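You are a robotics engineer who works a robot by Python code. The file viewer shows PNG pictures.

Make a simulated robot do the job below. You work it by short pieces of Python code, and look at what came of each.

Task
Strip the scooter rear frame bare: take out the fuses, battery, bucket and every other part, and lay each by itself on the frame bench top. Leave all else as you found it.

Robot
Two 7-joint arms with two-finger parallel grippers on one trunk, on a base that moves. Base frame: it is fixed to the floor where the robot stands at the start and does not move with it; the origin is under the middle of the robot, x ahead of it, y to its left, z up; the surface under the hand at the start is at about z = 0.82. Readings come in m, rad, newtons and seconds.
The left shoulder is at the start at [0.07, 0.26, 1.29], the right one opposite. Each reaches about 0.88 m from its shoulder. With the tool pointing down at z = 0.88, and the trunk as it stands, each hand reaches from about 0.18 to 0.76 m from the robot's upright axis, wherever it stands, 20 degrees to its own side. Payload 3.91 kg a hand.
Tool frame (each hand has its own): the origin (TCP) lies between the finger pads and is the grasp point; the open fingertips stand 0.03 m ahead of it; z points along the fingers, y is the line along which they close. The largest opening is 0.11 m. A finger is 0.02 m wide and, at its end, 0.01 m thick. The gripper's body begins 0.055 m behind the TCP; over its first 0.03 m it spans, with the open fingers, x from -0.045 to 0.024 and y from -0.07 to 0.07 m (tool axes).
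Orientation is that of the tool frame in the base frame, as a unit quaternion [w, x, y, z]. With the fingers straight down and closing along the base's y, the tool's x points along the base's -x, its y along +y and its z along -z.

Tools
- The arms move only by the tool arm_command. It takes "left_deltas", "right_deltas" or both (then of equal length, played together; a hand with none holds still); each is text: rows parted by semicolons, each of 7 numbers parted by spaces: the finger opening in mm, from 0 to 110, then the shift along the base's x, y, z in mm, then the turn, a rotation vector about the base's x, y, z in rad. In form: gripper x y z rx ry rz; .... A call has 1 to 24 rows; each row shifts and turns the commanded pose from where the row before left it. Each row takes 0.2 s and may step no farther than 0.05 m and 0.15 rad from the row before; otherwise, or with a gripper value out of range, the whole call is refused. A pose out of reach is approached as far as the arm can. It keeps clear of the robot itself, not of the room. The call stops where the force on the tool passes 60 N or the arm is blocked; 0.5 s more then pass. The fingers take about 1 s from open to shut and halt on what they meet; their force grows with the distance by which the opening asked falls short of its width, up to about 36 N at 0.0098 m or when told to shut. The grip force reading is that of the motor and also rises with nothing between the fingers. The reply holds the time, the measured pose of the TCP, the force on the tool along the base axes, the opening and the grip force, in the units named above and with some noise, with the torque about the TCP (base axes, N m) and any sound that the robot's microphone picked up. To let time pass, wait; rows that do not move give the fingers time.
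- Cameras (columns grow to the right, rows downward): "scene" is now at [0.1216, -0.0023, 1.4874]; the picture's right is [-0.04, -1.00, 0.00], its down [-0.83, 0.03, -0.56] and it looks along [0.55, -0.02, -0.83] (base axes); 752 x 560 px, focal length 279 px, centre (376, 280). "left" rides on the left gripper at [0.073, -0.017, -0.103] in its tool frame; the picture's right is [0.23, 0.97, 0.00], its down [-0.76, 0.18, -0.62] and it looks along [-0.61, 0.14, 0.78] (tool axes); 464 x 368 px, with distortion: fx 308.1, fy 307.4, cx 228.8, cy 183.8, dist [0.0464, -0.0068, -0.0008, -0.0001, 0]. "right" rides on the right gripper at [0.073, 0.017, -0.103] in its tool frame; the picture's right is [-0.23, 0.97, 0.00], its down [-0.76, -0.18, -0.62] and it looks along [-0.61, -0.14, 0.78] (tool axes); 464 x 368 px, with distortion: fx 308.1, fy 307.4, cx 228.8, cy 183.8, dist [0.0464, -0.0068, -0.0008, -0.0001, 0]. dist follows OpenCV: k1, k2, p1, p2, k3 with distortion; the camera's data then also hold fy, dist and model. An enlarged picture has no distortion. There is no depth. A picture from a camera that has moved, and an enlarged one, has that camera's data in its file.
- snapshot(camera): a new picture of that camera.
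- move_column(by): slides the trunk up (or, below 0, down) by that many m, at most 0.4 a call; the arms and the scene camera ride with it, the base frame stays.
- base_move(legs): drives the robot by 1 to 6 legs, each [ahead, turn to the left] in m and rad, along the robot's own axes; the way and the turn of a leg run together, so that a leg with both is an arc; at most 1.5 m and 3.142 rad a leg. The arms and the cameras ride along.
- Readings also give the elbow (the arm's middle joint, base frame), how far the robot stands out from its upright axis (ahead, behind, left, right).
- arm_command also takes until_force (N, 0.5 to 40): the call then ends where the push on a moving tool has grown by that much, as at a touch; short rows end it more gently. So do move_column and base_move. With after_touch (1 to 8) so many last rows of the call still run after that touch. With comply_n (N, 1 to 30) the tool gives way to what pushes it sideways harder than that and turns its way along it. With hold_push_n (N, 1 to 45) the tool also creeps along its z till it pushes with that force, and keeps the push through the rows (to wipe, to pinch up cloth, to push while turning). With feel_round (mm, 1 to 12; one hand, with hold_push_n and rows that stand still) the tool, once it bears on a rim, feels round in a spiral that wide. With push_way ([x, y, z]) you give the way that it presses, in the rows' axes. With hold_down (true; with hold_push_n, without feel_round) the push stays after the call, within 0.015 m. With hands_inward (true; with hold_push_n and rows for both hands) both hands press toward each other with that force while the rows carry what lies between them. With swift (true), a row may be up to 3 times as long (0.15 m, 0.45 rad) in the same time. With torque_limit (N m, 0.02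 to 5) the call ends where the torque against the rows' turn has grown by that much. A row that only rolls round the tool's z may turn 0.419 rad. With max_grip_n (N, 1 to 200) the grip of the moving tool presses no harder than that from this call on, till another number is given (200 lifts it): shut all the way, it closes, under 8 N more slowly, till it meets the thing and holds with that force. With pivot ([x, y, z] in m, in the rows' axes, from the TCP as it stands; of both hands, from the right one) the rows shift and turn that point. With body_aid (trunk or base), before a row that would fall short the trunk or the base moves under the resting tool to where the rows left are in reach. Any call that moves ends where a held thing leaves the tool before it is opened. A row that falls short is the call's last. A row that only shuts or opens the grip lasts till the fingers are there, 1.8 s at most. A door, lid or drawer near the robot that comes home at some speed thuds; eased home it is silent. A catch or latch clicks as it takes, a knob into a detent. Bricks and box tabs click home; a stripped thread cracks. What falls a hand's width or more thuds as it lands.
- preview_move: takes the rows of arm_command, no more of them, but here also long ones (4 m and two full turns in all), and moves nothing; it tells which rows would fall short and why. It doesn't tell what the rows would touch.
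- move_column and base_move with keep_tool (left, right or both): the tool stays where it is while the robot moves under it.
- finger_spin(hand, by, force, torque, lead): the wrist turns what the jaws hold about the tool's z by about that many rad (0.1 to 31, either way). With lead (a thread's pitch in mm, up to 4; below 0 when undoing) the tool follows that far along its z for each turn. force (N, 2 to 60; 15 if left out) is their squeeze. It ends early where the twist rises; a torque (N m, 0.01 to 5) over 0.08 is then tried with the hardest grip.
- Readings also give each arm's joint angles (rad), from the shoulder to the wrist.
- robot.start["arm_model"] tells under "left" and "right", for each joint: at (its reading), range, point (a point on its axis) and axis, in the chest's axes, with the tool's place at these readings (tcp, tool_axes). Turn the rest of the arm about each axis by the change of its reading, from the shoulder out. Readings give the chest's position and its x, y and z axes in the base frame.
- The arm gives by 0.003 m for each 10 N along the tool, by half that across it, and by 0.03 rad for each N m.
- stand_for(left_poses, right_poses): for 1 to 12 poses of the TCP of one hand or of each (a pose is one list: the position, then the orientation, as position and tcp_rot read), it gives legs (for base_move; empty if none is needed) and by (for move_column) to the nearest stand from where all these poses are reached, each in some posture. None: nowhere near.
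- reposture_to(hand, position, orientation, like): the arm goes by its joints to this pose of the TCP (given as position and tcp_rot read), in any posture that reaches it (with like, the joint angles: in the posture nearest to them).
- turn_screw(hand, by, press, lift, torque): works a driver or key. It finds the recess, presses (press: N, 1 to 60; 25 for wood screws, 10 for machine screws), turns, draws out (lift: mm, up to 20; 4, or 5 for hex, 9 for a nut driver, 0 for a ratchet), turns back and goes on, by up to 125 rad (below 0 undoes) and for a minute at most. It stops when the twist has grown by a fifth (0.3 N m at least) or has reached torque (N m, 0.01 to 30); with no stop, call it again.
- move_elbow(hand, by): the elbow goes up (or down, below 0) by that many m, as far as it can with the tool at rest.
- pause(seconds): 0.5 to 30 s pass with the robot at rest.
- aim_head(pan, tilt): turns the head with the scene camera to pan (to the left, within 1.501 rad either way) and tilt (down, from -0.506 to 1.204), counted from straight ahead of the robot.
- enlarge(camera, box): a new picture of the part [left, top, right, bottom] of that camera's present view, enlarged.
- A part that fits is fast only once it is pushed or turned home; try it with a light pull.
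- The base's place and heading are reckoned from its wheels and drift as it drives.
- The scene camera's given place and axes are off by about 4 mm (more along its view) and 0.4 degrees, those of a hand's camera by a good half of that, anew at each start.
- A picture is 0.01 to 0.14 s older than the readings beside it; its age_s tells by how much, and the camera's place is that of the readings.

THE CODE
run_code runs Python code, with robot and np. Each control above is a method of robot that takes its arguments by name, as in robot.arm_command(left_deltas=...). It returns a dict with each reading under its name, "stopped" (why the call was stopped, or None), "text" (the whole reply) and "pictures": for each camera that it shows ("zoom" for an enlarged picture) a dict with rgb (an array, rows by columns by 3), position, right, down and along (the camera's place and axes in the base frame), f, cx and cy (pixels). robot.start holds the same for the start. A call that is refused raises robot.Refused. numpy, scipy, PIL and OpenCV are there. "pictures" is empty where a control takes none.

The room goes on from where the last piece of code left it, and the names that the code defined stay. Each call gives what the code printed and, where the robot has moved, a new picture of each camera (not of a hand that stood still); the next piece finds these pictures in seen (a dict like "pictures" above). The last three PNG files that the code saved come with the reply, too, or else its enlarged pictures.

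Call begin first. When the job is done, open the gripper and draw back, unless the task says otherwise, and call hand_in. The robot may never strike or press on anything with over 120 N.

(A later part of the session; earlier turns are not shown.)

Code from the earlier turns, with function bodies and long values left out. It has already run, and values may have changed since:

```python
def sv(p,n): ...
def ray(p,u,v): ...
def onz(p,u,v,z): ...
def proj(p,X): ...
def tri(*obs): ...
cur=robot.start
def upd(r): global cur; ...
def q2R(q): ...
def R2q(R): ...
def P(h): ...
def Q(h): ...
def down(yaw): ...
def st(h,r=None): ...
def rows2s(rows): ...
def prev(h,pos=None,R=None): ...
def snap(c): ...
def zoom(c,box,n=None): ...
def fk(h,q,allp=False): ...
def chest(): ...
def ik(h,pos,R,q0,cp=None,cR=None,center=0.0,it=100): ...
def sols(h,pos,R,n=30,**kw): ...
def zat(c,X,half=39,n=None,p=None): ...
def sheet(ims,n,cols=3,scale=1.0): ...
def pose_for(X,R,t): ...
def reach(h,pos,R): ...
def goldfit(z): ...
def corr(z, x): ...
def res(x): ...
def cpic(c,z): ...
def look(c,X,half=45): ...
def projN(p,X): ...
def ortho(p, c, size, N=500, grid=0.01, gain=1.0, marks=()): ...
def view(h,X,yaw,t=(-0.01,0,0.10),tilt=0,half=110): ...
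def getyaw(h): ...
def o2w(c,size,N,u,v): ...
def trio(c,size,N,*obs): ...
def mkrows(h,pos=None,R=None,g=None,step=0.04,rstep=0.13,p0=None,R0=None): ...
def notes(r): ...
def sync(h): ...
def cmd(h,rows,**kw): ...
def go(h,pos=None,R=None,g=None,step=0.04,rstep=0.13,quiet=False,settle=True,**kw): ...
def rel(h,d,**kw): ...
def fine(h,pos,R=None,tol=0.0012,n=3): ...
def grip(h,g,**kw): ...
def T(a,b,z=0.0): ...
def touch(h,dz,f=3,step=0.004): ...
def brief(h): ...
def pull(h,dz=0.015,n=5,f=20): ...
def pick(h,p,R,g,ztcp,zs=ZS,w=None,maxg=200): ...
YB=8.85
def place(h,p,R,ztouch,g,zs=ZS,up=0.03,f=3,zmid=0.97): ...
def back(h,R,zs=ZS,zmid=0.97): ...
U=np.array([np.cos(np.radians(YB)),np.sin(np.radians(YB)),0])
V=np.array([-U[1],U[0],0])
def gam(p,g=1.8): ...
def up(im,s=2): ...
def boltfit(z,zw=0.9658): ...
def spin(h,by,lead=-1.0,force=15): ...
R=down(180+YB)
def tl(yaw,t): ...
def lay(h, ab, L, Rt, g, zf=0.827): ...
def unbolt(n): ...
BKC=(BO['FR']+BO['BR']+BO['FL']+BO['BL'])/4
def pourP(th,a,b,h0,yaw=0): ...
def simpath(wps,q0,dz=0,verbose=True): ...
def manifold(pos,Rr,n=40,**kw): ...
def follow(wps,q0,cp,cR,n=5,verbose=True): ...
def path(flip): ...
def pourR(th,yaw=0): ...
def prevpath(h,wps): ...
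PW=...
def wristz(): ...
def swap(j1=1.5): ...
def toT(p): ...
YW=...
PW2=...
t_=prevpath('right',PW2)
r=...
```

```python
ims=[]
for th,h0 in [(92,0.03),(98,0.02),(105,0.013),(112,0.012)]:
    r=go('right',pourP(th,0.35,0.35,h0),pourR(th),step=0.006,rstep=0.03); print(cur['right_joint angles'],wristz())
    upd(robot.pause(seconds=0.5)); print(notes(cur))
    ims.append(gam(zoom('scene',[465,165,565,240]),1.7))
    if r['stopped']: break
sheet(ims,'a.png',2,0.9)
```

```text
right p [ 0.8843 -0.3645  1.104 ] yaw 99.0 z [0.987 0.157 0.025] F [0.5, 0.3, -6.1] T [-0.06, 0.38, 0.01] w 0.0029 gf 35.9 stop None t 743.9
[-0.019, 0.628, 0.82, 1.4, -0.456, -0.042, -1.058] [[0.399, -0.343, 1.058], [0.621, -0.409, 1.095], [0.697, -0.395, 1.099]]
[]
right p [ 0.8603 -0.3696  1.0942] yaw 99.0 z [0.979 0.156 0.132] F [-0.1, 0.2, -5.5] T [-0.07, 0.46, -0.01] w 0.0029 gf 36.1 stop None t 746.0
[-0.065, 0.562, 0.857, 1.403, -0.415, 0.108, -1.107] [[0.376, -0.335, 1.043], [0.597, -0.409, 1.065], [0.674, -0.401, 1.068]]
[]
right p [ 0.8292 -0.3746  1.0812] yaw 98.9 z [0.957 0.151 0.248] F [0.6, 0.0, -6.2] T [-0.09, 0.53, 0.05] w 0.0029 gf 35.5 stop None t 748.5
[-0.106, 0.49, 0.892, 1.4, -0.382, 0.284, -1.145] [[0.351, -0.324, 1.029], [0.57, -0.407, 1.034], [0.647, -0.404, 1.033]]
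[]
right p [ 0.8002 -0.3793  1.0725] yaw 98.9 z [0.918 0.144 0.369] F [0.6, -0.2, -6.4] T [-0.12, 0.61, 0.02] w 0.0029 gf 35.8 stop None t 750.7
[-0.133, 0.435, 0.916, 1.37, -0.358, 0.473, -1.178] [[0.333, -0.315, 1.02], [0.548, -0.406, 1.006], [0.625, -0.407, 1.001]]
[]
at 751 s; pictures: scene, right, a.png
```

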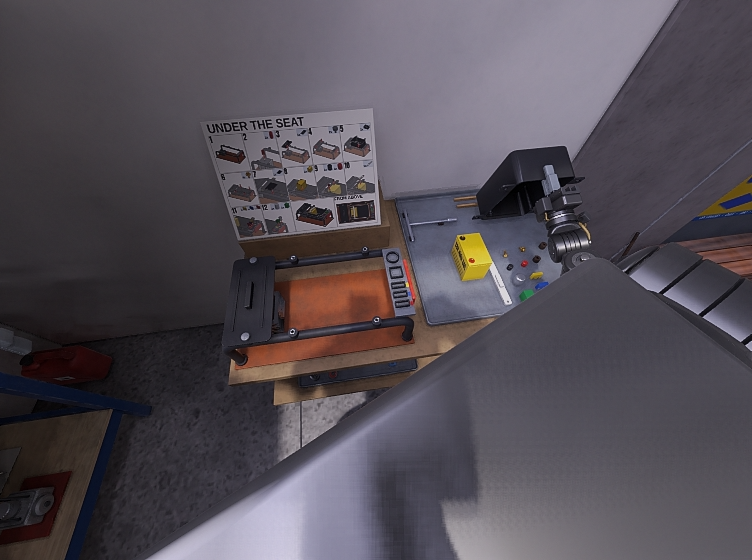

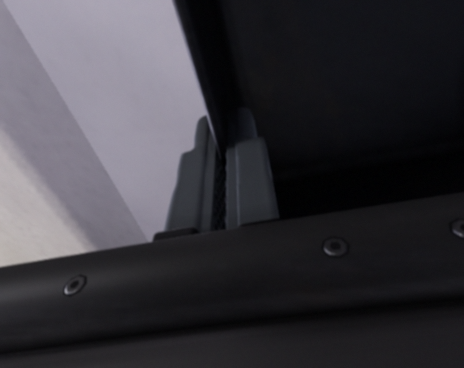

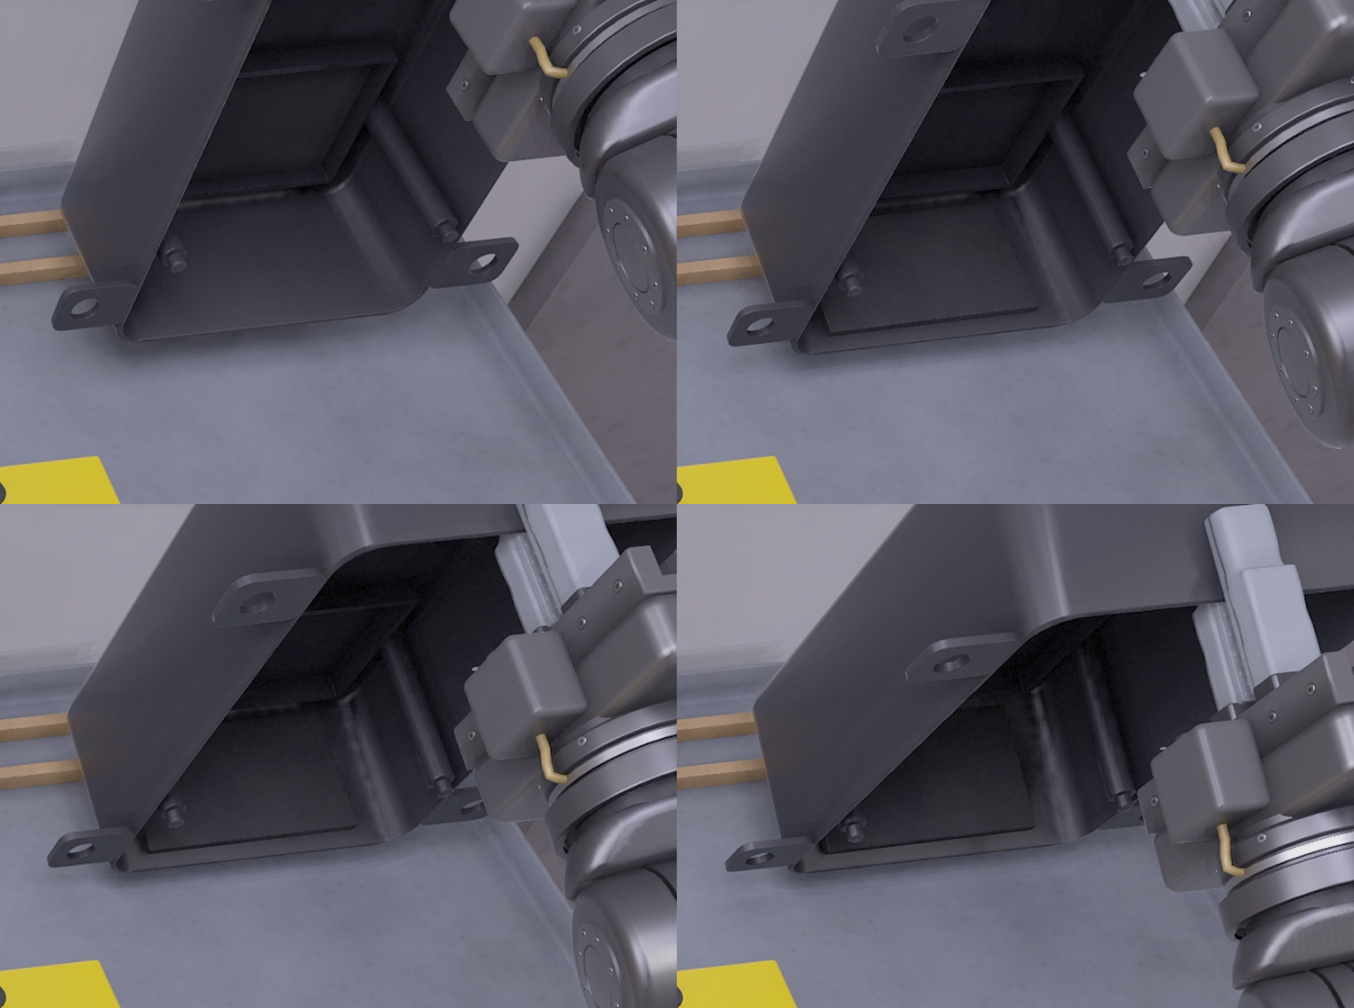

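```python
ims=[]
for th,h0 in [(117,0.012),(122,0.012),(126,0.014)]:
    r=go('right',pourP(th,0.35,0.35,h0),pourR(th),step=0.006,rstep=0.03); print(cur['right_joint angles'],wristz())
    upd(robot.pause(seconds=1.0)); print(notes(cur))
    ims.append(gam(zoom('scene',[465,175,585,265]),1.7))
    if r['stopped']: break
ims.append(gam(zoom('scene',[485,235,605,325]),1.4))
sheet(ims,'a.png',2,0.9)
```

```text
right p [ 0.7801 -0.3837  1.0621] yaw 98.9 z [0.883 0.14  0.449] F [-0.4, 0.9, -5.1] T [-0.11, 0.66, -0.02] w 0.0029 gf 36.0 stop None t 752.9
[-0.143, 0.408, 0.925, 1.321, -0.344, 0.627, -1.201] [[0.324, -0.31, 1.015], [0.535, -0.406, 0.985], [0.612, -0.411, 0.975]]
[]
right p [ 0.7624 -0.3844  1.0523] yaw 98.9 z [0.842 0.135 0.522] F [0.7, -0.3, -5.4] T [-0.11, 0.73, 0.01] w 0.0029 gf 36.2 stop None t 755.2
[-0.147, 0.386, 0.927, 1.271, -0.33, 0.766, -1.22] [[0.319, -0.304, 1.012], [0.525, -0.404, 0.966], [0.601, -0.411, 0.952]]
[]
right p [ 0.7487 -0.3867  1.0438] yaw 99.1 z [0.8   0.133 0.585] F [-0.1, 0.2, -6.8] T [-0.12, 0.78, -0.01] w 0.0029 gf 36.2 stop None t 757.5
[-0.143, 0.379, 0.923, 1.208, -0.319, 0.899, -1.234] [[0.319, -0.301, 1.01], [0.52, -0.404, 0.95], [0.595, -0.412, 0.932]]
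[]
at 758 s; pictures: scene, right, a.png
```

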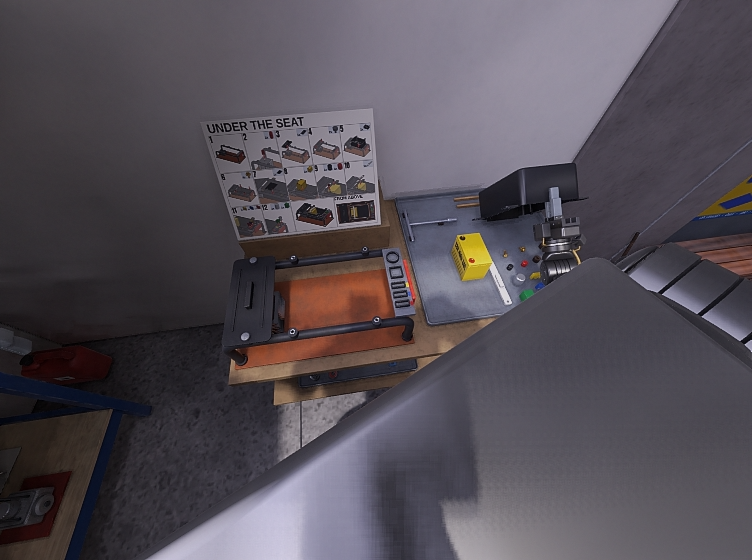

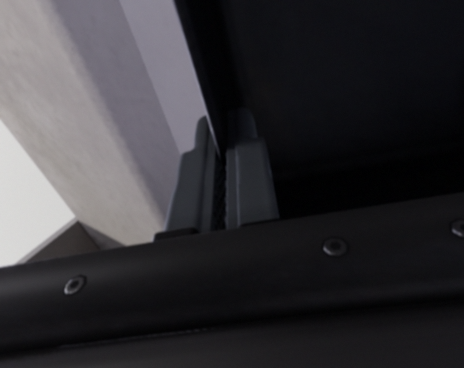

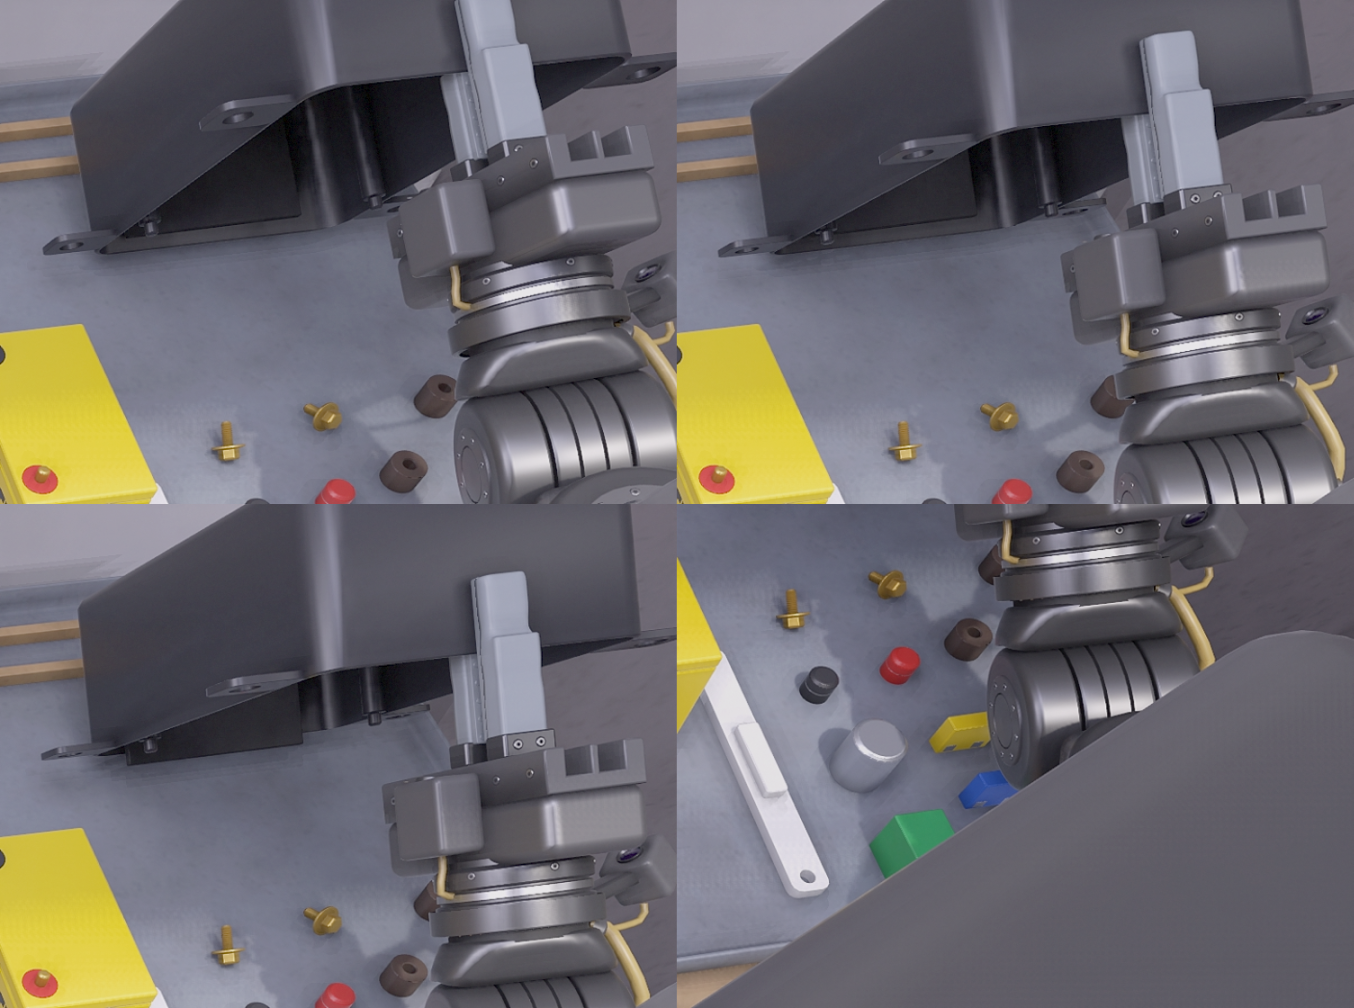

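```python
ims=[]
for a,h0 in [(0.375,0.016),(0.395,0.021),(0.412,0.028)]:
    r=go('right',pourP(126,a,0.35,h0),pourR(126),step=0.005,rstep=0.03); print(cur['right_joint angles'],wristz())
    upd(robot.pause(seconds=0.5)); print(notes(cur))
    ims.append(gam(zoom('scene',[455,165,575,255]),1.7))
    if r['stopped']: break
sheet(ims,'a.png',2,0.9)
```

```text
right p [ 0.7723 -0.3839  1.0458] yaw 99.0 z [0.801 0.13  0.585] F [-0.8, -0.3, -5.6] T [-0.08, 0.73, 0.0] w 0.0029 gf 35.9 stop None t 760.1
[-0.091, 0.417, 0.887, 1.143, -0.307, 0.901, -1.244] [[0.341, -0.302, 1.015], [0.544, -0.4, 0.952], [0.619, -0.408, 0.934]]
[]
right p [ 0.7937 -0.3814  1.0498] yaw 99.1 z [0.8   0.133 0.585] F [0.4, 0.1, -5.1] T [-0.13, 0.68, 0.04] w 0.0029 gf 35.8 stop None t 762.5
[-0.044, 0.456, 0.857, 1.084, -0.298, 0.902, -1.251] [[0.362, -0.303, 1.022], [0.566, -0.399, 0.958], [0.641, -0.407, 0.939]]
[]
right p [ 0.8086 -0.3777  1.0583] yaw 99.0 z [0.8   0.131 0.586] F [0.1, 0.1, -5.6] T [-0.07, 0.66, 0.01] w 0.0029 gf 35.9 stop None t 764.2
[-0.009, 0.478, 0.836, 1.056, -0.293, 0.894, -1.253] [[0.376, -0.303, 1.026], [0.581, -0.396, 0.963], [0.656, -0.403, 0.945]]
[]
at 765 s; pictures: scene, right, a.png
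```

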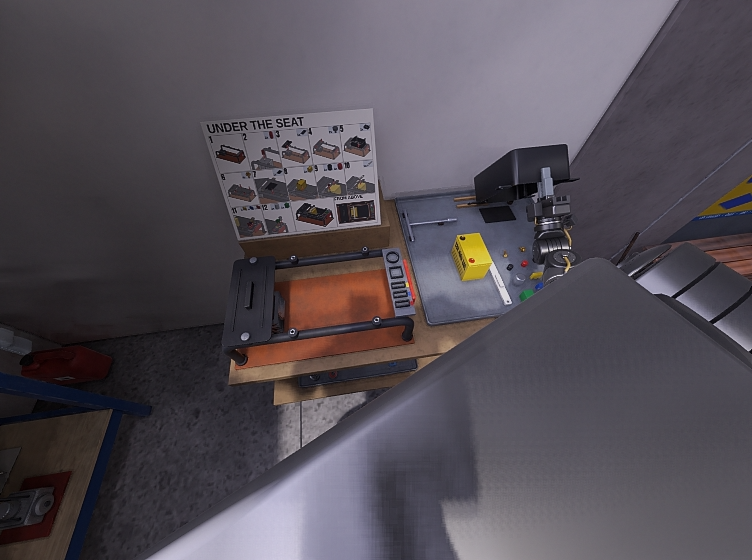

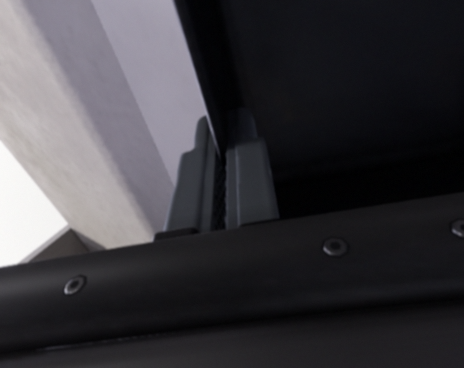

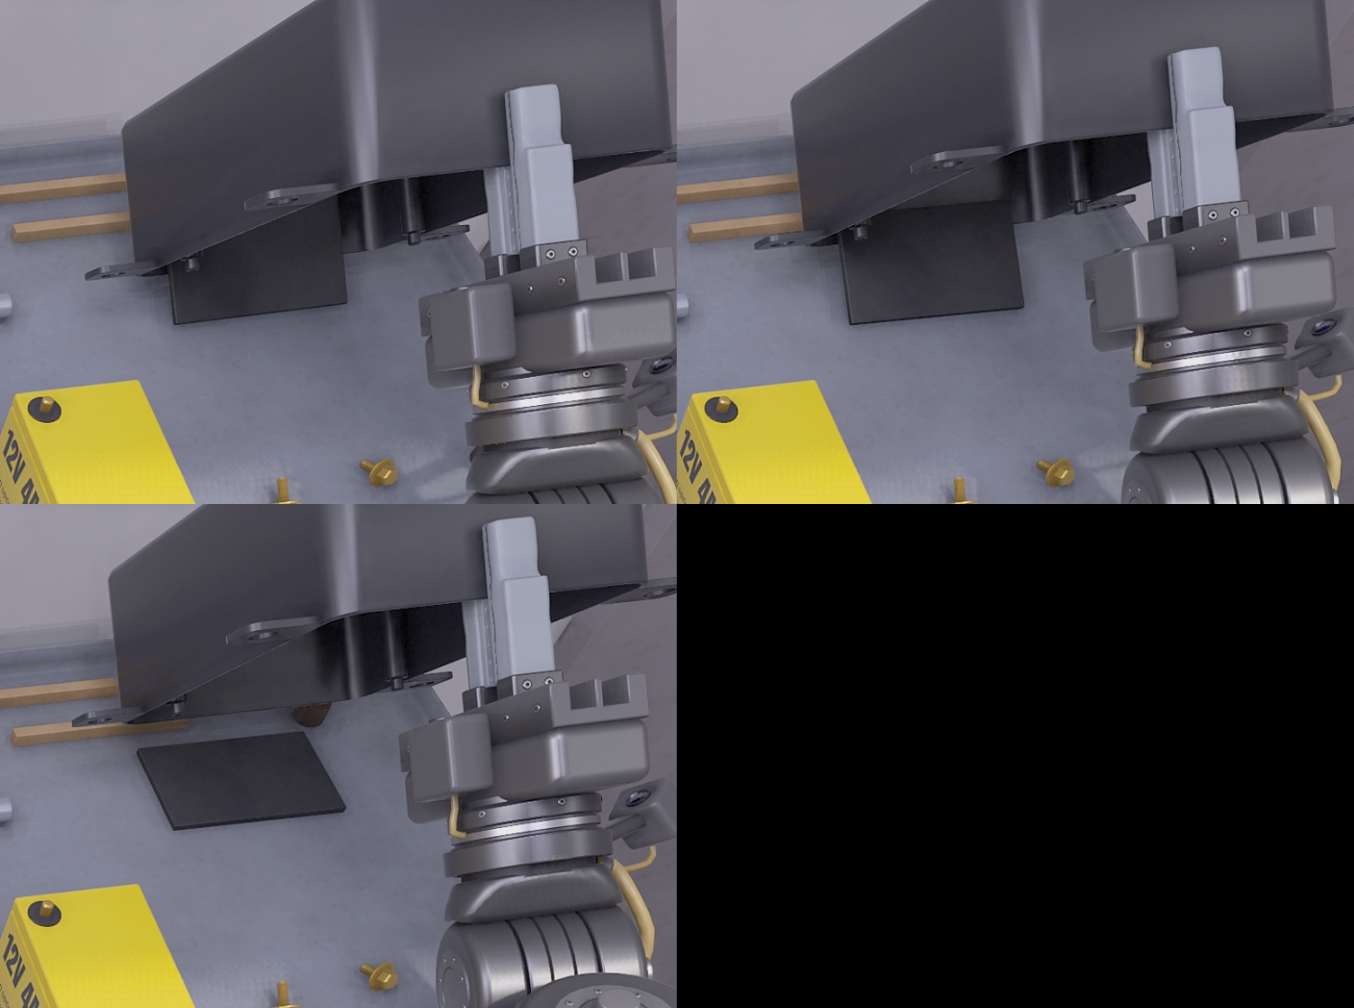

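```python
for th,a,h0 in [(115,0.39,0.06),(100,0.36,0.06),(86,0.35,0.06)]:
    r=go('right',pourP(th,a,0.35,h0),pourR(th),step=0.01,rstep=0.05); print(cur['right_joint angles'],wristz())
    assert not(r['stopped'] or notes(r))
for i in range(6):
    if cur['right_joint angles'][1]>1.42: break
    r=upd(robot.move_elbow(hand='right',by=0.05)); print(notes(r),P('right'),cur['right_joint angles'],cur['right_elbow'],cur['right_width'])
sync('right')
r=go('right',T(0.34,0.35,1.16),pourR(60),step=0.01,rstep=0.05); print(cur['right_joint angles'],cur['right_elbow'])
```

```text
right p [ 0.8283 -0.3735  1.1148] yaw 98.8 z [0.895 0.141 0.424] F [0.1, -0.1, -5.2] T [-0.09, 0.58, -0.01] w 0.0029 gf 35.7 stop None t 766.4
[-0.049, 0.478, 0.911, 1.367, -0.358, 0.445, -1.175] [[0.365, -0.311, 1.026], [0.581, -0.4, 1.031], [0.658, -0.401, 1.032]]
right p [ 0.8615 -0.3705  1.133 ] yaw 99.0 z [0.973 0.154 0.17 ] F [-0.7, -0.7, -5.3] T [-0.07, 0.45, -0.03] w 0.0029 gf 36.1 stop None t 768.5
[-0.056, 0.579, 0.885, 1.477, -0.426, 0.058, -1.065] [[0.38, -0.338, 1.048], [0.598, -0.409, 1.092], [0.675, -0.4, 1.101]]
right p [ 0.9096 -0.364   1.1349] yaw 99.0 z [ 0.985  0.156 -0.067] F [-0.5, -0.8, -4.5] T [-0.02, 0.27, -0.01] w 0.0029 gf 36.2 stop None t 770.2
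[0.038, 0.726, 0.777, 1.393, -0.515, -0.19, -0.979] [[0.428, -0.356, 1.085], [0.648, -0.412, 1.142], [0.723, -0.392, 1.148]]
[] [ 0.9097 -0.3635  1.1348] [-0.185, 0.93, 0.504, 1.421, -0.169, -0.106, -0.661] [0.4114, -0.4183, 1.1372] 0.0029
[] [ 0.9095 -0.3638  1.1344] [-0.321, 1.096, 0.323, 1.426, 0.066, -0.105, -0.436] [0.4174, -0.4479, 1.1859] 0.0029
[] [ 0.9099 -0.3638  1.1349] [-0.429, 1.276, 0.113, 1.415, 0.319, -0.138, -0.209] [0.4362, -0.4631, 1.2401] 0.0029
[] [ 0.91   -0.3639  1.1349] [-0.428, 1.435, -0.152, 1.398, 0.522, -0.201, -0.017] [0.4579, -0.4597, 1.287] 0.0029
right p [ 0.8805 -0.3624  1.1593] yaw 99.0 z [ 0.86   0.135 -0.492] F [-0.4, 0.1, -5.8] T [0.0, -0.08, 0.01] w 0.0029 gf 35.9 stop None t 777.1
[-0.431, 2.046, -0.691, 1.578, 0.424, -0.26, 0.693] [0.5152, -0.3928, 1.4865]
at 777 s; pictures: scene, right
```

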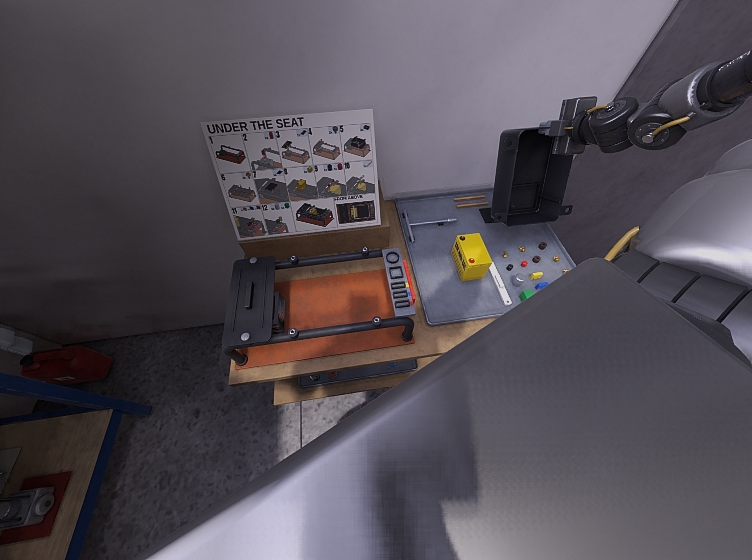

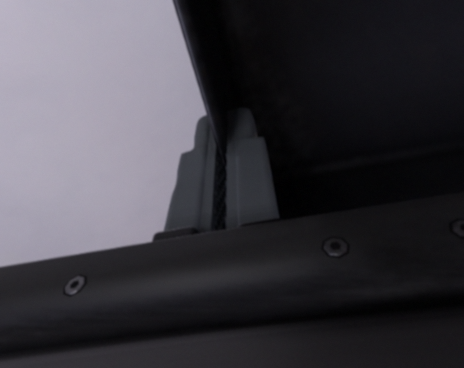

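```python
for i in range(8):
    if cur['right_joint angles'][0]>1.0: break
    r=upd(robot.move_elbow(hand='right',by=-0.035)); print(notes(r),P('right'),cur['right_joint angles'],cur['right_elbow'],cur['right_width'])
r=upd(robot.move_column(by=0.07,keep_tool='right')); print(notes(r),P('right'),cur['right_joint angles'])
sync('right')
BW=[(T(0.30,0.35,1.13),pourR(35)),(T(0.25,0.32,1.10),pourR(14)),(T(0.20,0.22,1.09),pourR(0))]
t_=prevpath('right',BW); print(t_); assert 'every row' in t_
for p1,R1 in BW:
    r=go('right',p1,R1,step=0.012,rstep=0.05); print(cur['right_joint angles'])
    assert not(r['stopped'] or notes(r) or cur['right_width']>0.0045)
```

```text
[] [ 0.8805 -0.3627  1.1602] [-0.161, 1.918, -0.689, 1.592, 0.211, -0.22, 0.531] [0.4855, -0.4312, 1.4565] 0.0029
[] [ 0.8804 -0.363   1.1604] [0.197, 1.812, -0.806, 1.597, 0.012, -0.206, 0.387] [0.4607, -0.457, 1.4176] 0.0029
[] [ 0.8807 -0.3629  1.1601] [0.682, 1.735, -1.115, 1.592, -0.136, -0.215, 0.265] [0.4469, -0.4723, 1.3869] 0.0029
[] [ 0.8803 -0.361   1.1623] [1.183, 1.716, -1.485, 1.592, -0.241, -0.225, 0.188] [0.4405, -0.4793, 1.3623] 0.0029
[] [ 0.8793 -0.3636  1.16  ] [1.096, 1.641, -1.651, 1.517, 0.0, -0.223, 0.206]
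every row is in reach
right p [ 0.8407 -0.3689  1.1315] yaw 98.7 z [ 0.572  0.082 -0.816] F [0.6, 0.2, -5.9] T [0.07, -0.37, 0.0] w 0.0029 gf 36.0 stop None t 787.5
[1.168, 1.606, -1.461, 1.452, -0.686, -0.112, 0.236]
right p [ 0.7884 -0.3493  1.0984] yaw 98.9 z [ 0.245  0.033 -0.969] F [-0.4, 0.3, -5.5] T [0.07, -0.61, 0.0] w 0.0029 gf 36.0 stop None t 790.5
[1.201, 1.494, -1.398, 1.388, -1.134, -0.07, 0.29]
right p [ 0.7221 -0.2579  1.0891] yaw 99.0 z [ 0.005  0.003 -1.   ] F [0.2, 0.3, -6.1] T [0.15, -0.68, -0.02] w 0.0029 gf 35.8 stop None t 793.1
[1.321, 1.368, -1.487, 1.59, -1.405, -0.056, 0.618]
at 793 s; pictures: scene, right, left
```

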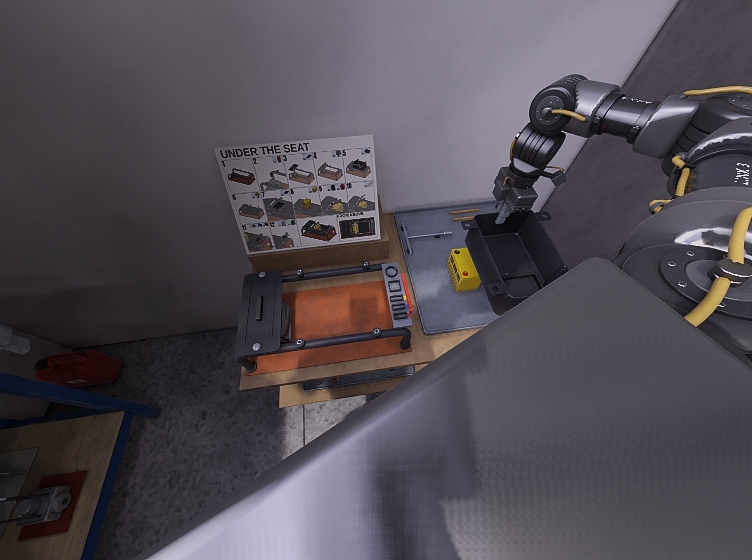

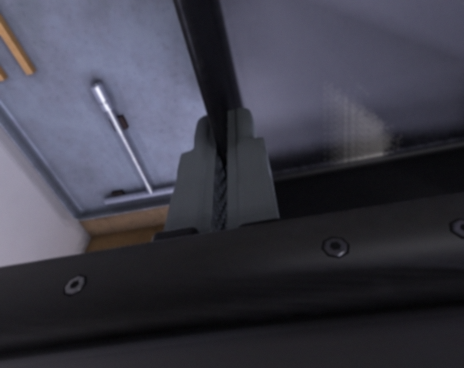

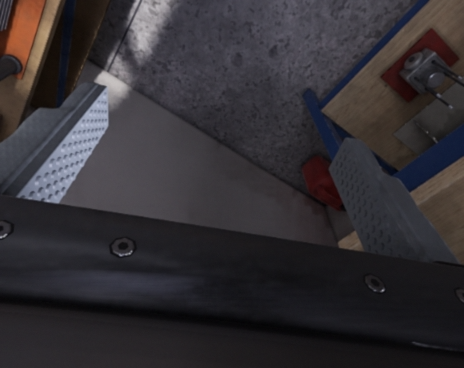

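```python
GP2=BKC+0.1228*V
BW=[(T(0.15,0.08,1.09),down(150)),(T(0.075,-0.12,1.10),R),(np.r_[GP2[:2],1.10],R)]
t_=prevpath('right',BW+[(np.r_[GP2[:2],0.955],R)]); print(t_); assert 'every row' in t_
for p1,R1 in BW:
    r=go('right',p1,R1,step=0.014,rstep=0.06); print(cur['right_joint angles'])
    assert not(r['stopped'] or notes(r) or cur['right_width']>0.0045)
go('right',np.r_[GP2[:2],1.07],R,step=0.008); fine('right',np.r_[GP2[:2],1.07],R); st('right')
sv({'rgb':gam(zoom('scene',[245,225,435,365]),1.4)},'a.png')
```

```text
every row is in reach
right p [ 0.6499 -0.1278  1.0891] yaw 150.1 z [ 0.002  0.001 -1.   ] F [-0.9, 0.6, -5.3] T [0.58, -0.38, 0.0] w 0.0029 gf 35.7 stop None t 796.8
[1.641, 1.176, -1.916, 1.99, -1.299, -0.093, 0.305]
right p [0.5453 0.0583 1.1009] yaw -171.1 z [ 0.002  0.    -1.   ] F [-0.2, -0.9, -5.0] T [0.71, 0.11, -0.02] w 0.0029 gf 36.0 stop None t 801.5
[1.688, 0.625, -1.969, 2.169, -1.244, -0.106, 0.339]
right p [0.5081 0.2985 1.0982] yaw -171.1 z [ 0.002 -0.002 -1.   ] F [0.6, -0.4, -5.1] T [0.71, 0.13, -0.05] w 0.0029 gf 36.3 stop None t 806.6
  OFF by [-0.0029 -0.0023 -0.0018]
[1.676, -0.014, -1.953, 1.471, -1.199, 0.138, 0.321]
right p [0.509  0.2994 1.0692] yaw -171.1 z [ 0.002 -0.002 -1.   ] F [0.1, 0.5, -5.1] T [0.67, 0.12, -0.02] w 0.0029 gf 36.2 stop None t 808.0
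right p [0.5114 0.3    1.0694] yaw -171.1 z [ 0.002 -0.002 -1.   ] F [-0.9, 0.3, -5.0] T [0.69, 0.13, -0.02] w 0.0029 gf 36.1 stop None t 809.4
at 809 s; pictures: scene, right, a.png
```

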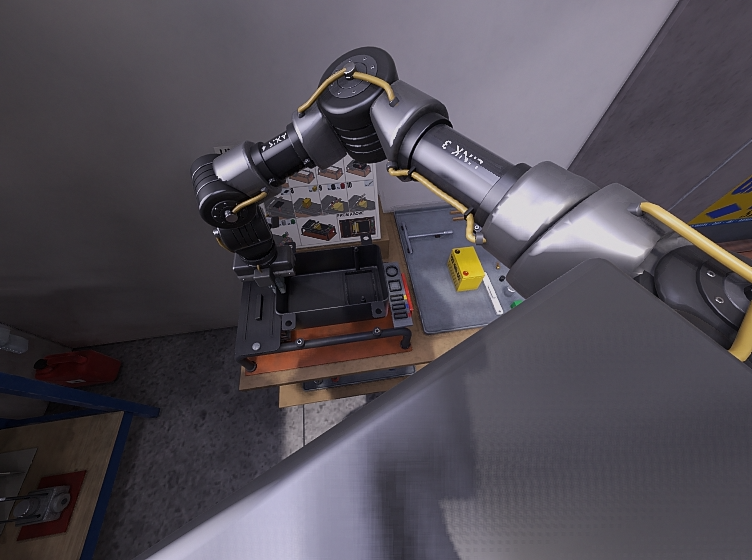

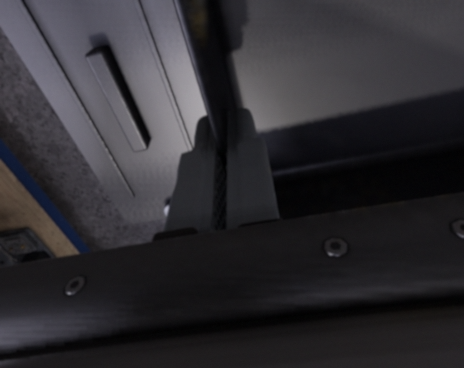

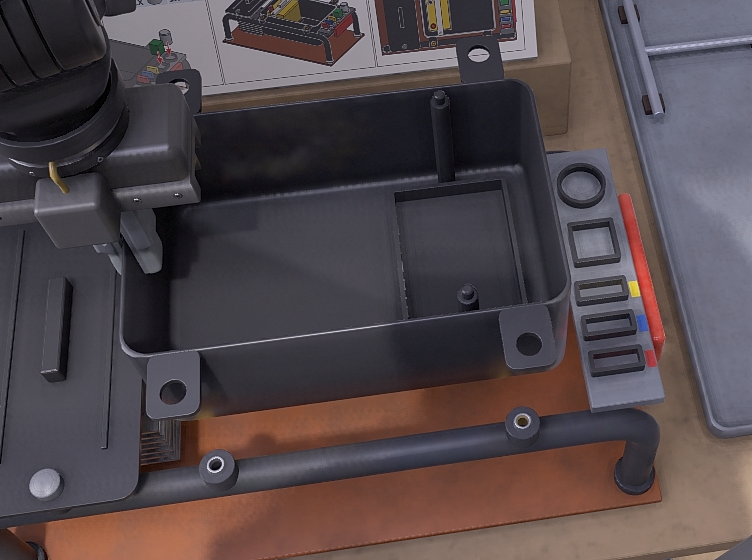

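```python
z=zoom('scene',[245,225,435,365]); zz=P('right')[2]+0.0055
for a,b in [((173,392),(215,465)),((528,344),(522,421))]:
    d=onz(z,*a,zz)-onz(z,*b,0.9615); print(d@U,d@V)
r=go('right',np.r_[GP2[:2],1.0],R,step=0.004,until_force=3)
if not r['stopped']:
    z=zoom('scene',[245,225,435,365]); sv({'rgb':gam(z,1.4)},'b.png')
    r=go('right',np.r_[GP2[:2],0.952],R,step=0.003,until_force=3)
sv({'rgb':gam(zoom('scene',[245,225,435,365]),1.4)},'a.png')
```

```text
-0.0023919925810442803 -0.00400573343650469
-0.002894567475207414 -0.0025014714087789017
right p [0.5099 0.3016 0.9995] yaw -171.1 z [ 0.002  0.    -1.   ] F [-0.6, -0.3, -4.3] T [0.7, 0.11, 0.02] w 0.0029 gf 35.7 stop None t 813.4
right p [0.5128 0.3012 0.9632] yaw -171.1 z [-0.002 -0.002 -1.   ] F [1.1, 0.7, -4.1] T [0.51, 0.18, -0.02] w 0.0029 gf 36.4 stop stopped in row 15 (right hand): the force on the tool changed by as much as was asked; the commanded pose now lies on the row's line, as far along as the tool got t 817.0
   ["stopped in row 15 (right hand): the force on the tool changed by as much as was asked; the commanded pose now lies on the row's line, as far along as the tool got"]
at 817 s; pictures: scene, right, b.png, a.png
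```

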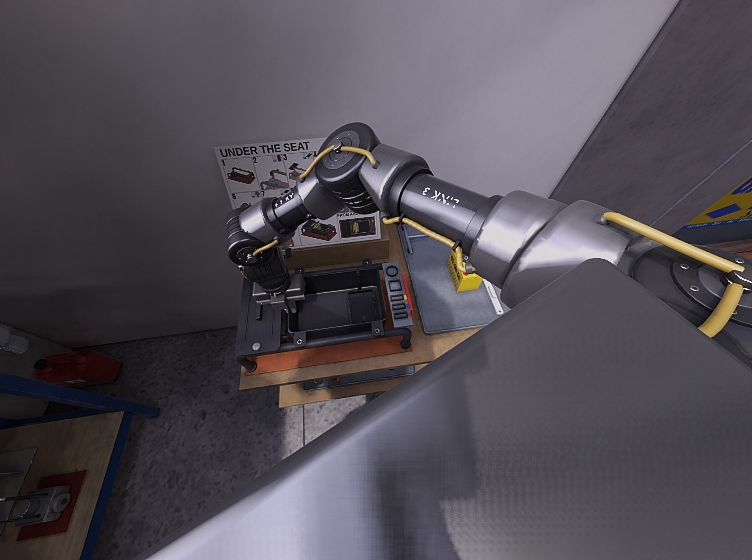

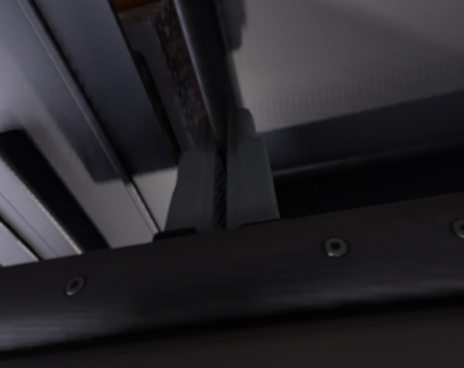

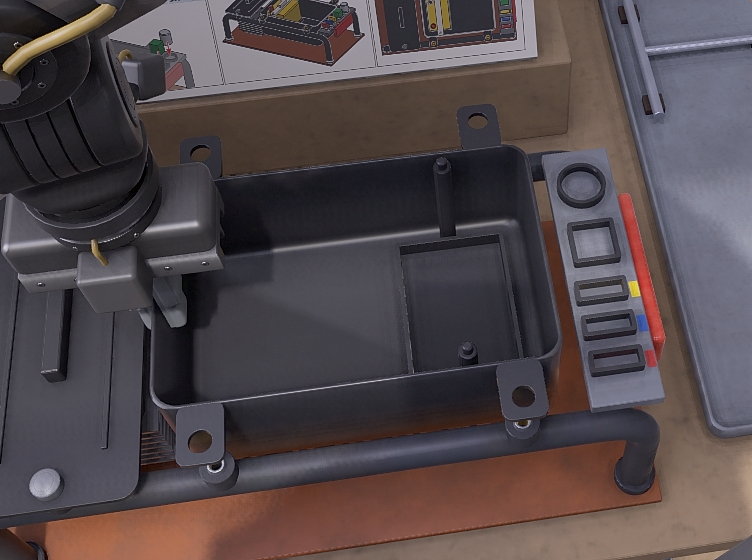

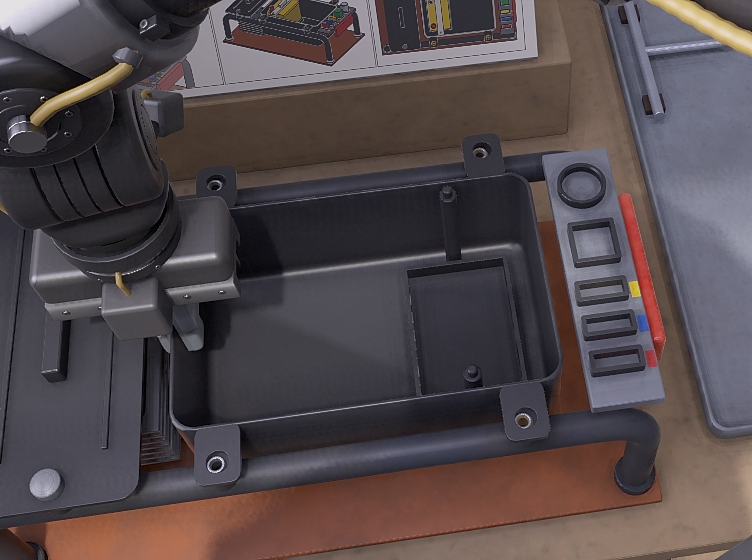

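```python
rel('right',[0,0,-0.002]); rel('right',[0,0,-0.002])
GPK=P('right').copy()
grip('right',8)
r=cmd('right',[[8,0,0,4,0,0,0]]*10,until_force=4); st('right'); assert not r['stopped']
go('right',[GPK[0],GPK[1],1.06],R,quiet=True)
sv({'rgb':gam(zoom('scene',[245,225,435,365]),1.4)},'b.png')
go('right',T(0.12,0.09,1.07),R,quiet=True)
r=upd(robot.move_column(by=-0.0)) if False else None
Rm=tl(180+YB,35)
print(prev('right',T(0.33,0.33,0.98),Rm))
go('right',T(0.33,0.33,0.98),Rm,g=100)
r=upd(robot.move_column(by=-0.11,keep_tool='right')); sync('right'); print(notes(r),cur['chest position'],cur['right_joint angles'])
m1=look('right',T(0.365,0.345,0.83),200)
sheet([ortho(m1,T(0.365,0.345,0.831),0.26,N=650,grid=0.02,gain=1.5)],'a.png',1)
```

```text
right p [0.5114 0.3002 0.9632] yaw -170.8 z [-0.002 -0.002 -1.   ] F [0.2, 0.0, 0.2] T [0.3, 0.35, 0.05] w 0.0029 gf 36.4 stop None t 817.6
right p [0.5114 0.3002 0.9631] yaw -170.8 z [-0.002 -0.002 -1.   ] F [0.4, 1.1, 2.7] T [0.29, 0.39, 0.06] w 0.0029 gf 35.6 stop None t 818.3
right p [0.5118 0.3011 0.9626] yaw -170.8 z [ 0.  0. -1.] F [0.4, -0.4, 0.6] T [0.0, 0.0, -0.03] w 0.0077 gf 0.0 stop None t 820.9
right p [0.5111 0.3009 0.9997] yaw -170.8 z [-0.002  0.004 -1.   ] F [0.8, -0.2, 0.5] T [-0.03, 0.01, 0.03] w 0.0077 gf 0.0 stop None t 823.4
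every row is in reach
right p [ 0.8682 -0.3477  0.981 ] yaw -171.0 z [ 0.567  0.089 -0.819] F [-0.3, 0.2, -0.4] T [0.0, 0.03, 0.03] w 0.1004 gf 0.1 stop None t 830.4
[] [0.06, 0.0394, 1.3094] [1.588, 1.473, -2.046, 1.332, -0.541, -0.073, -1.278]
at 833 s; pictures: scene, right, left, b.png, a.png
```

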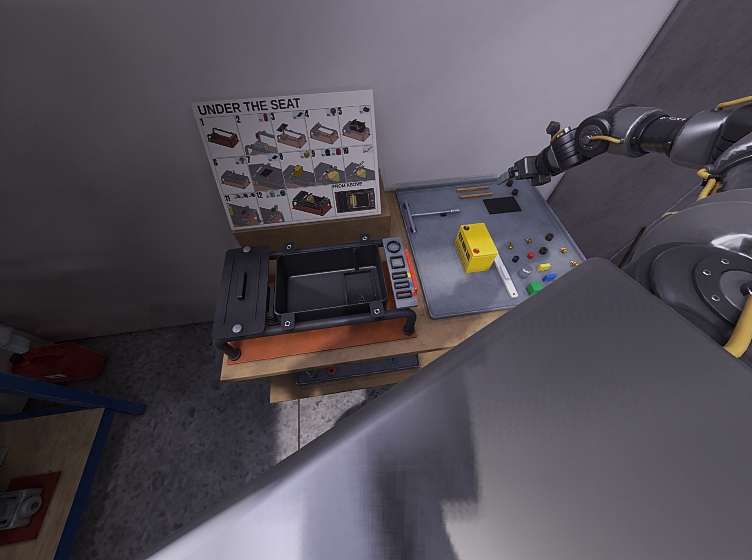

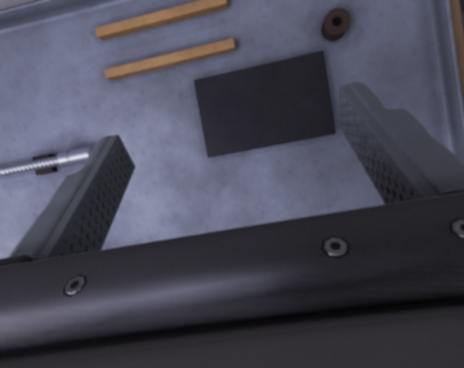

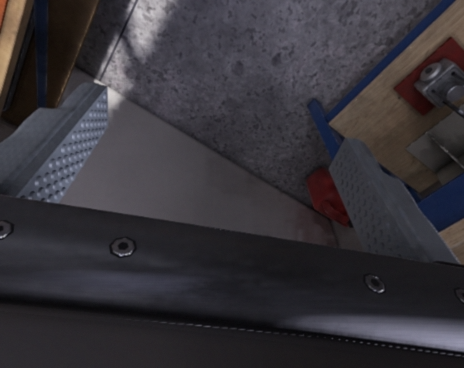

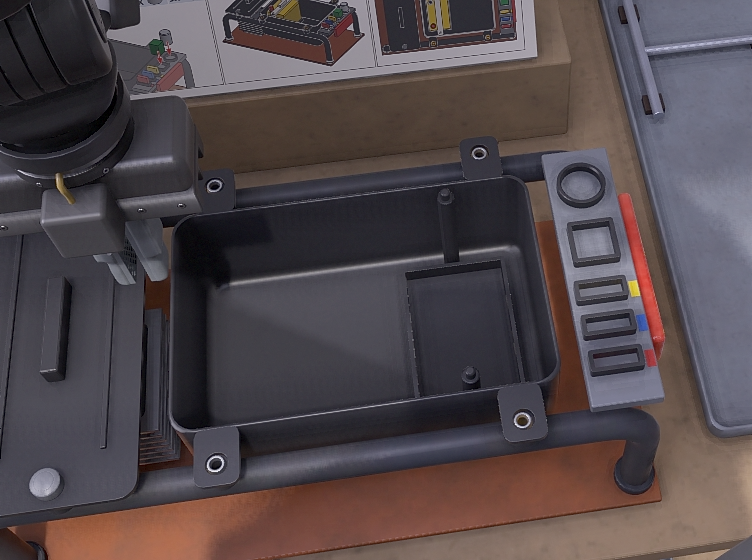

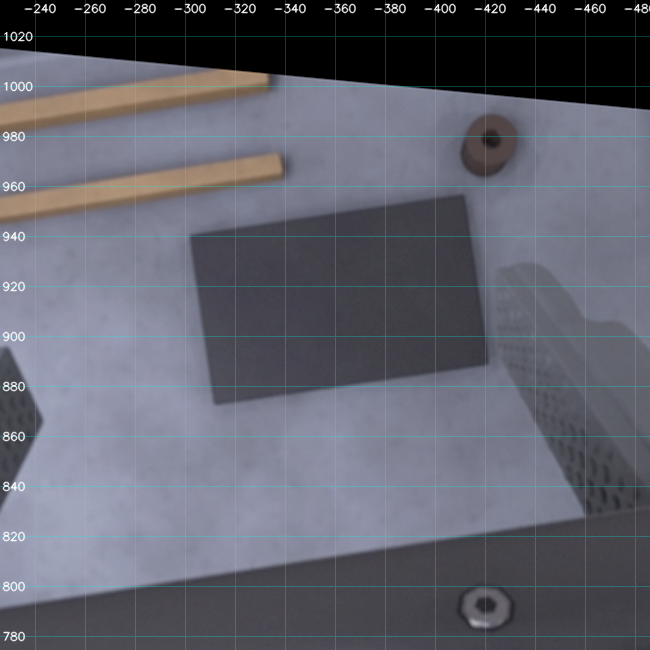

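```python
cn=np.array([-0.010,0,0.028])
def cpos(a,b,z): return T(a,b,z)-Rm.apply(cn)
print(prevpath('right',[(cpos(0.417,0.36,0.86),Rm),(cpos(0.417,0.36,0.826),Rm),(cpos(0.35,0.36,0.826),Rm)]))
go('right',cpos(0.417,0.36,0.87),Rm,g=14)
go('right',cpos(0.417,0.36,0.845),Rm); fine('right',cpos(0.417,0.36,0.845),Rm); print(cur['right_joint angles'],wristz())
a1=look('right',T(0.41,0.36,0.83),130)
r=touch('right',0.026,f=3,step=0.002); print(P('right')+Q('right').apply(cn))
a2=look('right',T(0.41,0.36,0.83),130)
sheet([a1,a2],'a.png',2)
```

```text
right hand would fall short: row 2 (row 2: the arm is stretched; short by 0.011 m and 0.0 rad; another posture of the arm reaches the last pose; with body_aid the robot looks for a place from which the rows are in reach)
right p [ 0.9487 -0.3617  0.8959] yaw -171.2 z [ 0.568  0.094 -0.817] F [0.5, 0.0, 0.4] T [0.0, 0.0, -0.02] w 0.014 gf 0.0 stop None t 834.1
right p [ 0.9481 -0.3617  0.8739] yaw -171.2 z [ 0.568  0.094 -0.817] F [1.0, 0.0, 0.1] T [-0.02, 0.01, 0.0] w 0.014 gf 0.1 stop None t 835.2
[1.045, 0.951, -2.059, 0.305, -0.138, 0.492, -1.042] [[0.585, -0.287, 1.173], [0.785, -0.36, 1.075], [0.843, -0.383, 1.03]]
right p [ 0.9443 -0.3619  0.8564] yaw -171.2 z [ 0.571  0.088 -0.816] F [-0.1, -0.5, 0.1] T [0.02, 0.02, 0.01] w 0.014 gf 0.2 stop stopped in row 13 (right hand): the force on the tool changed by as much as was asked; the commanded pose now lies on the row's line, as far along as the tool got t 841.1
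[ 0.9522 -0.3607  0.8278]
at 841 s; pictures: scene, right, a.png
```

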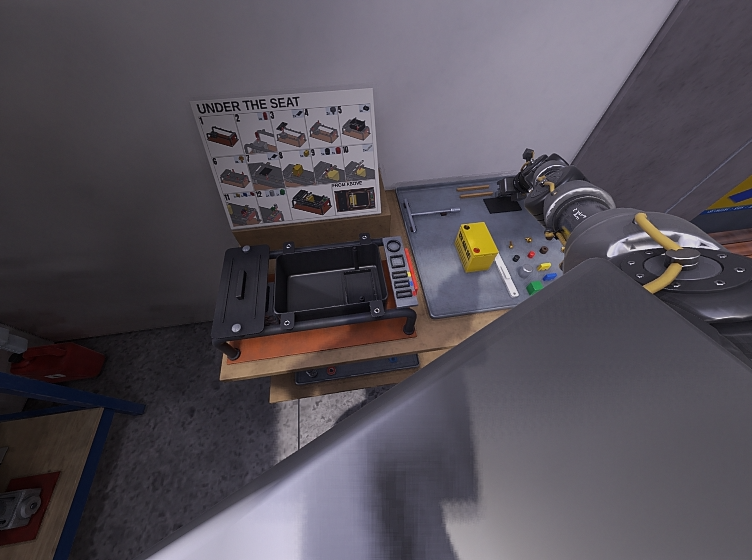

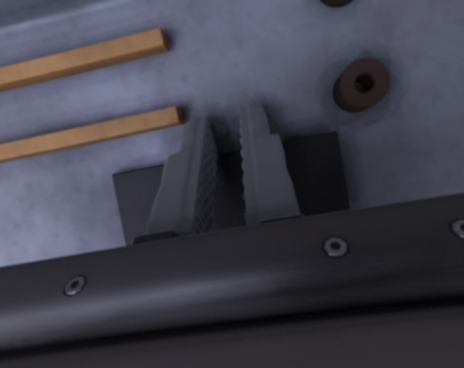

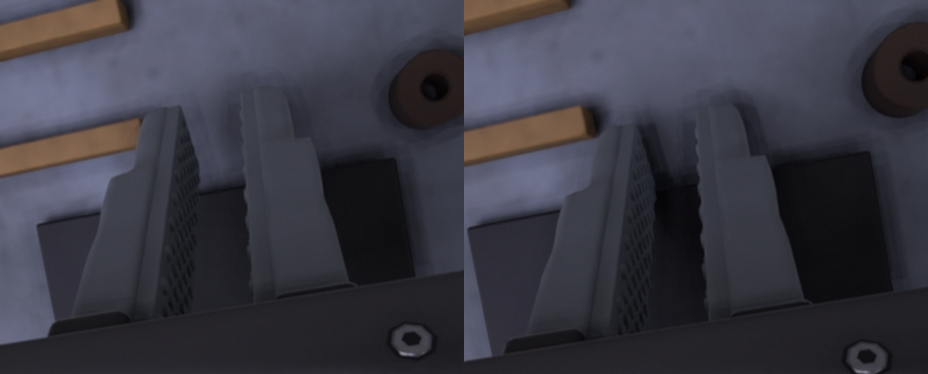

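```python
d=-U*4
r=cmd('right',[[14,d[0],d[1],0,0,0,0]]*6,until_force=8); st('right')
a1=look('right',T(0.39,0.36,0.83),170)
if not r['stopped']:
    r=cmd('right',[[14,d[0],d[1],0,0,0,0]]*11,until_force=8); st('right')
a2=look('right',T(0.35,0.36,0.83),170)
sheet([a1,a2],'a.png',2)
```

```text
right p [ 0.9206 -0.3655  0.8565] yaw -171.2 z [ 0.571  0.088 -0.816] F [1.5, 0.0, 1.4] T [-0.02, 0.03, -0.03] w 0.014 gf 0.0 stop None t 842.9
right p [ 0.8769 -0.372   0.8565] yaw -171.2 z [ 0.572  0.088 -0.815] F [1.4, -0.4, 1.7] T [-0.01, -0.05, -0.07] w 0.014 gf 0.1 stop None t 845.5
at 846 s; pictures: scene, right, a.png
```

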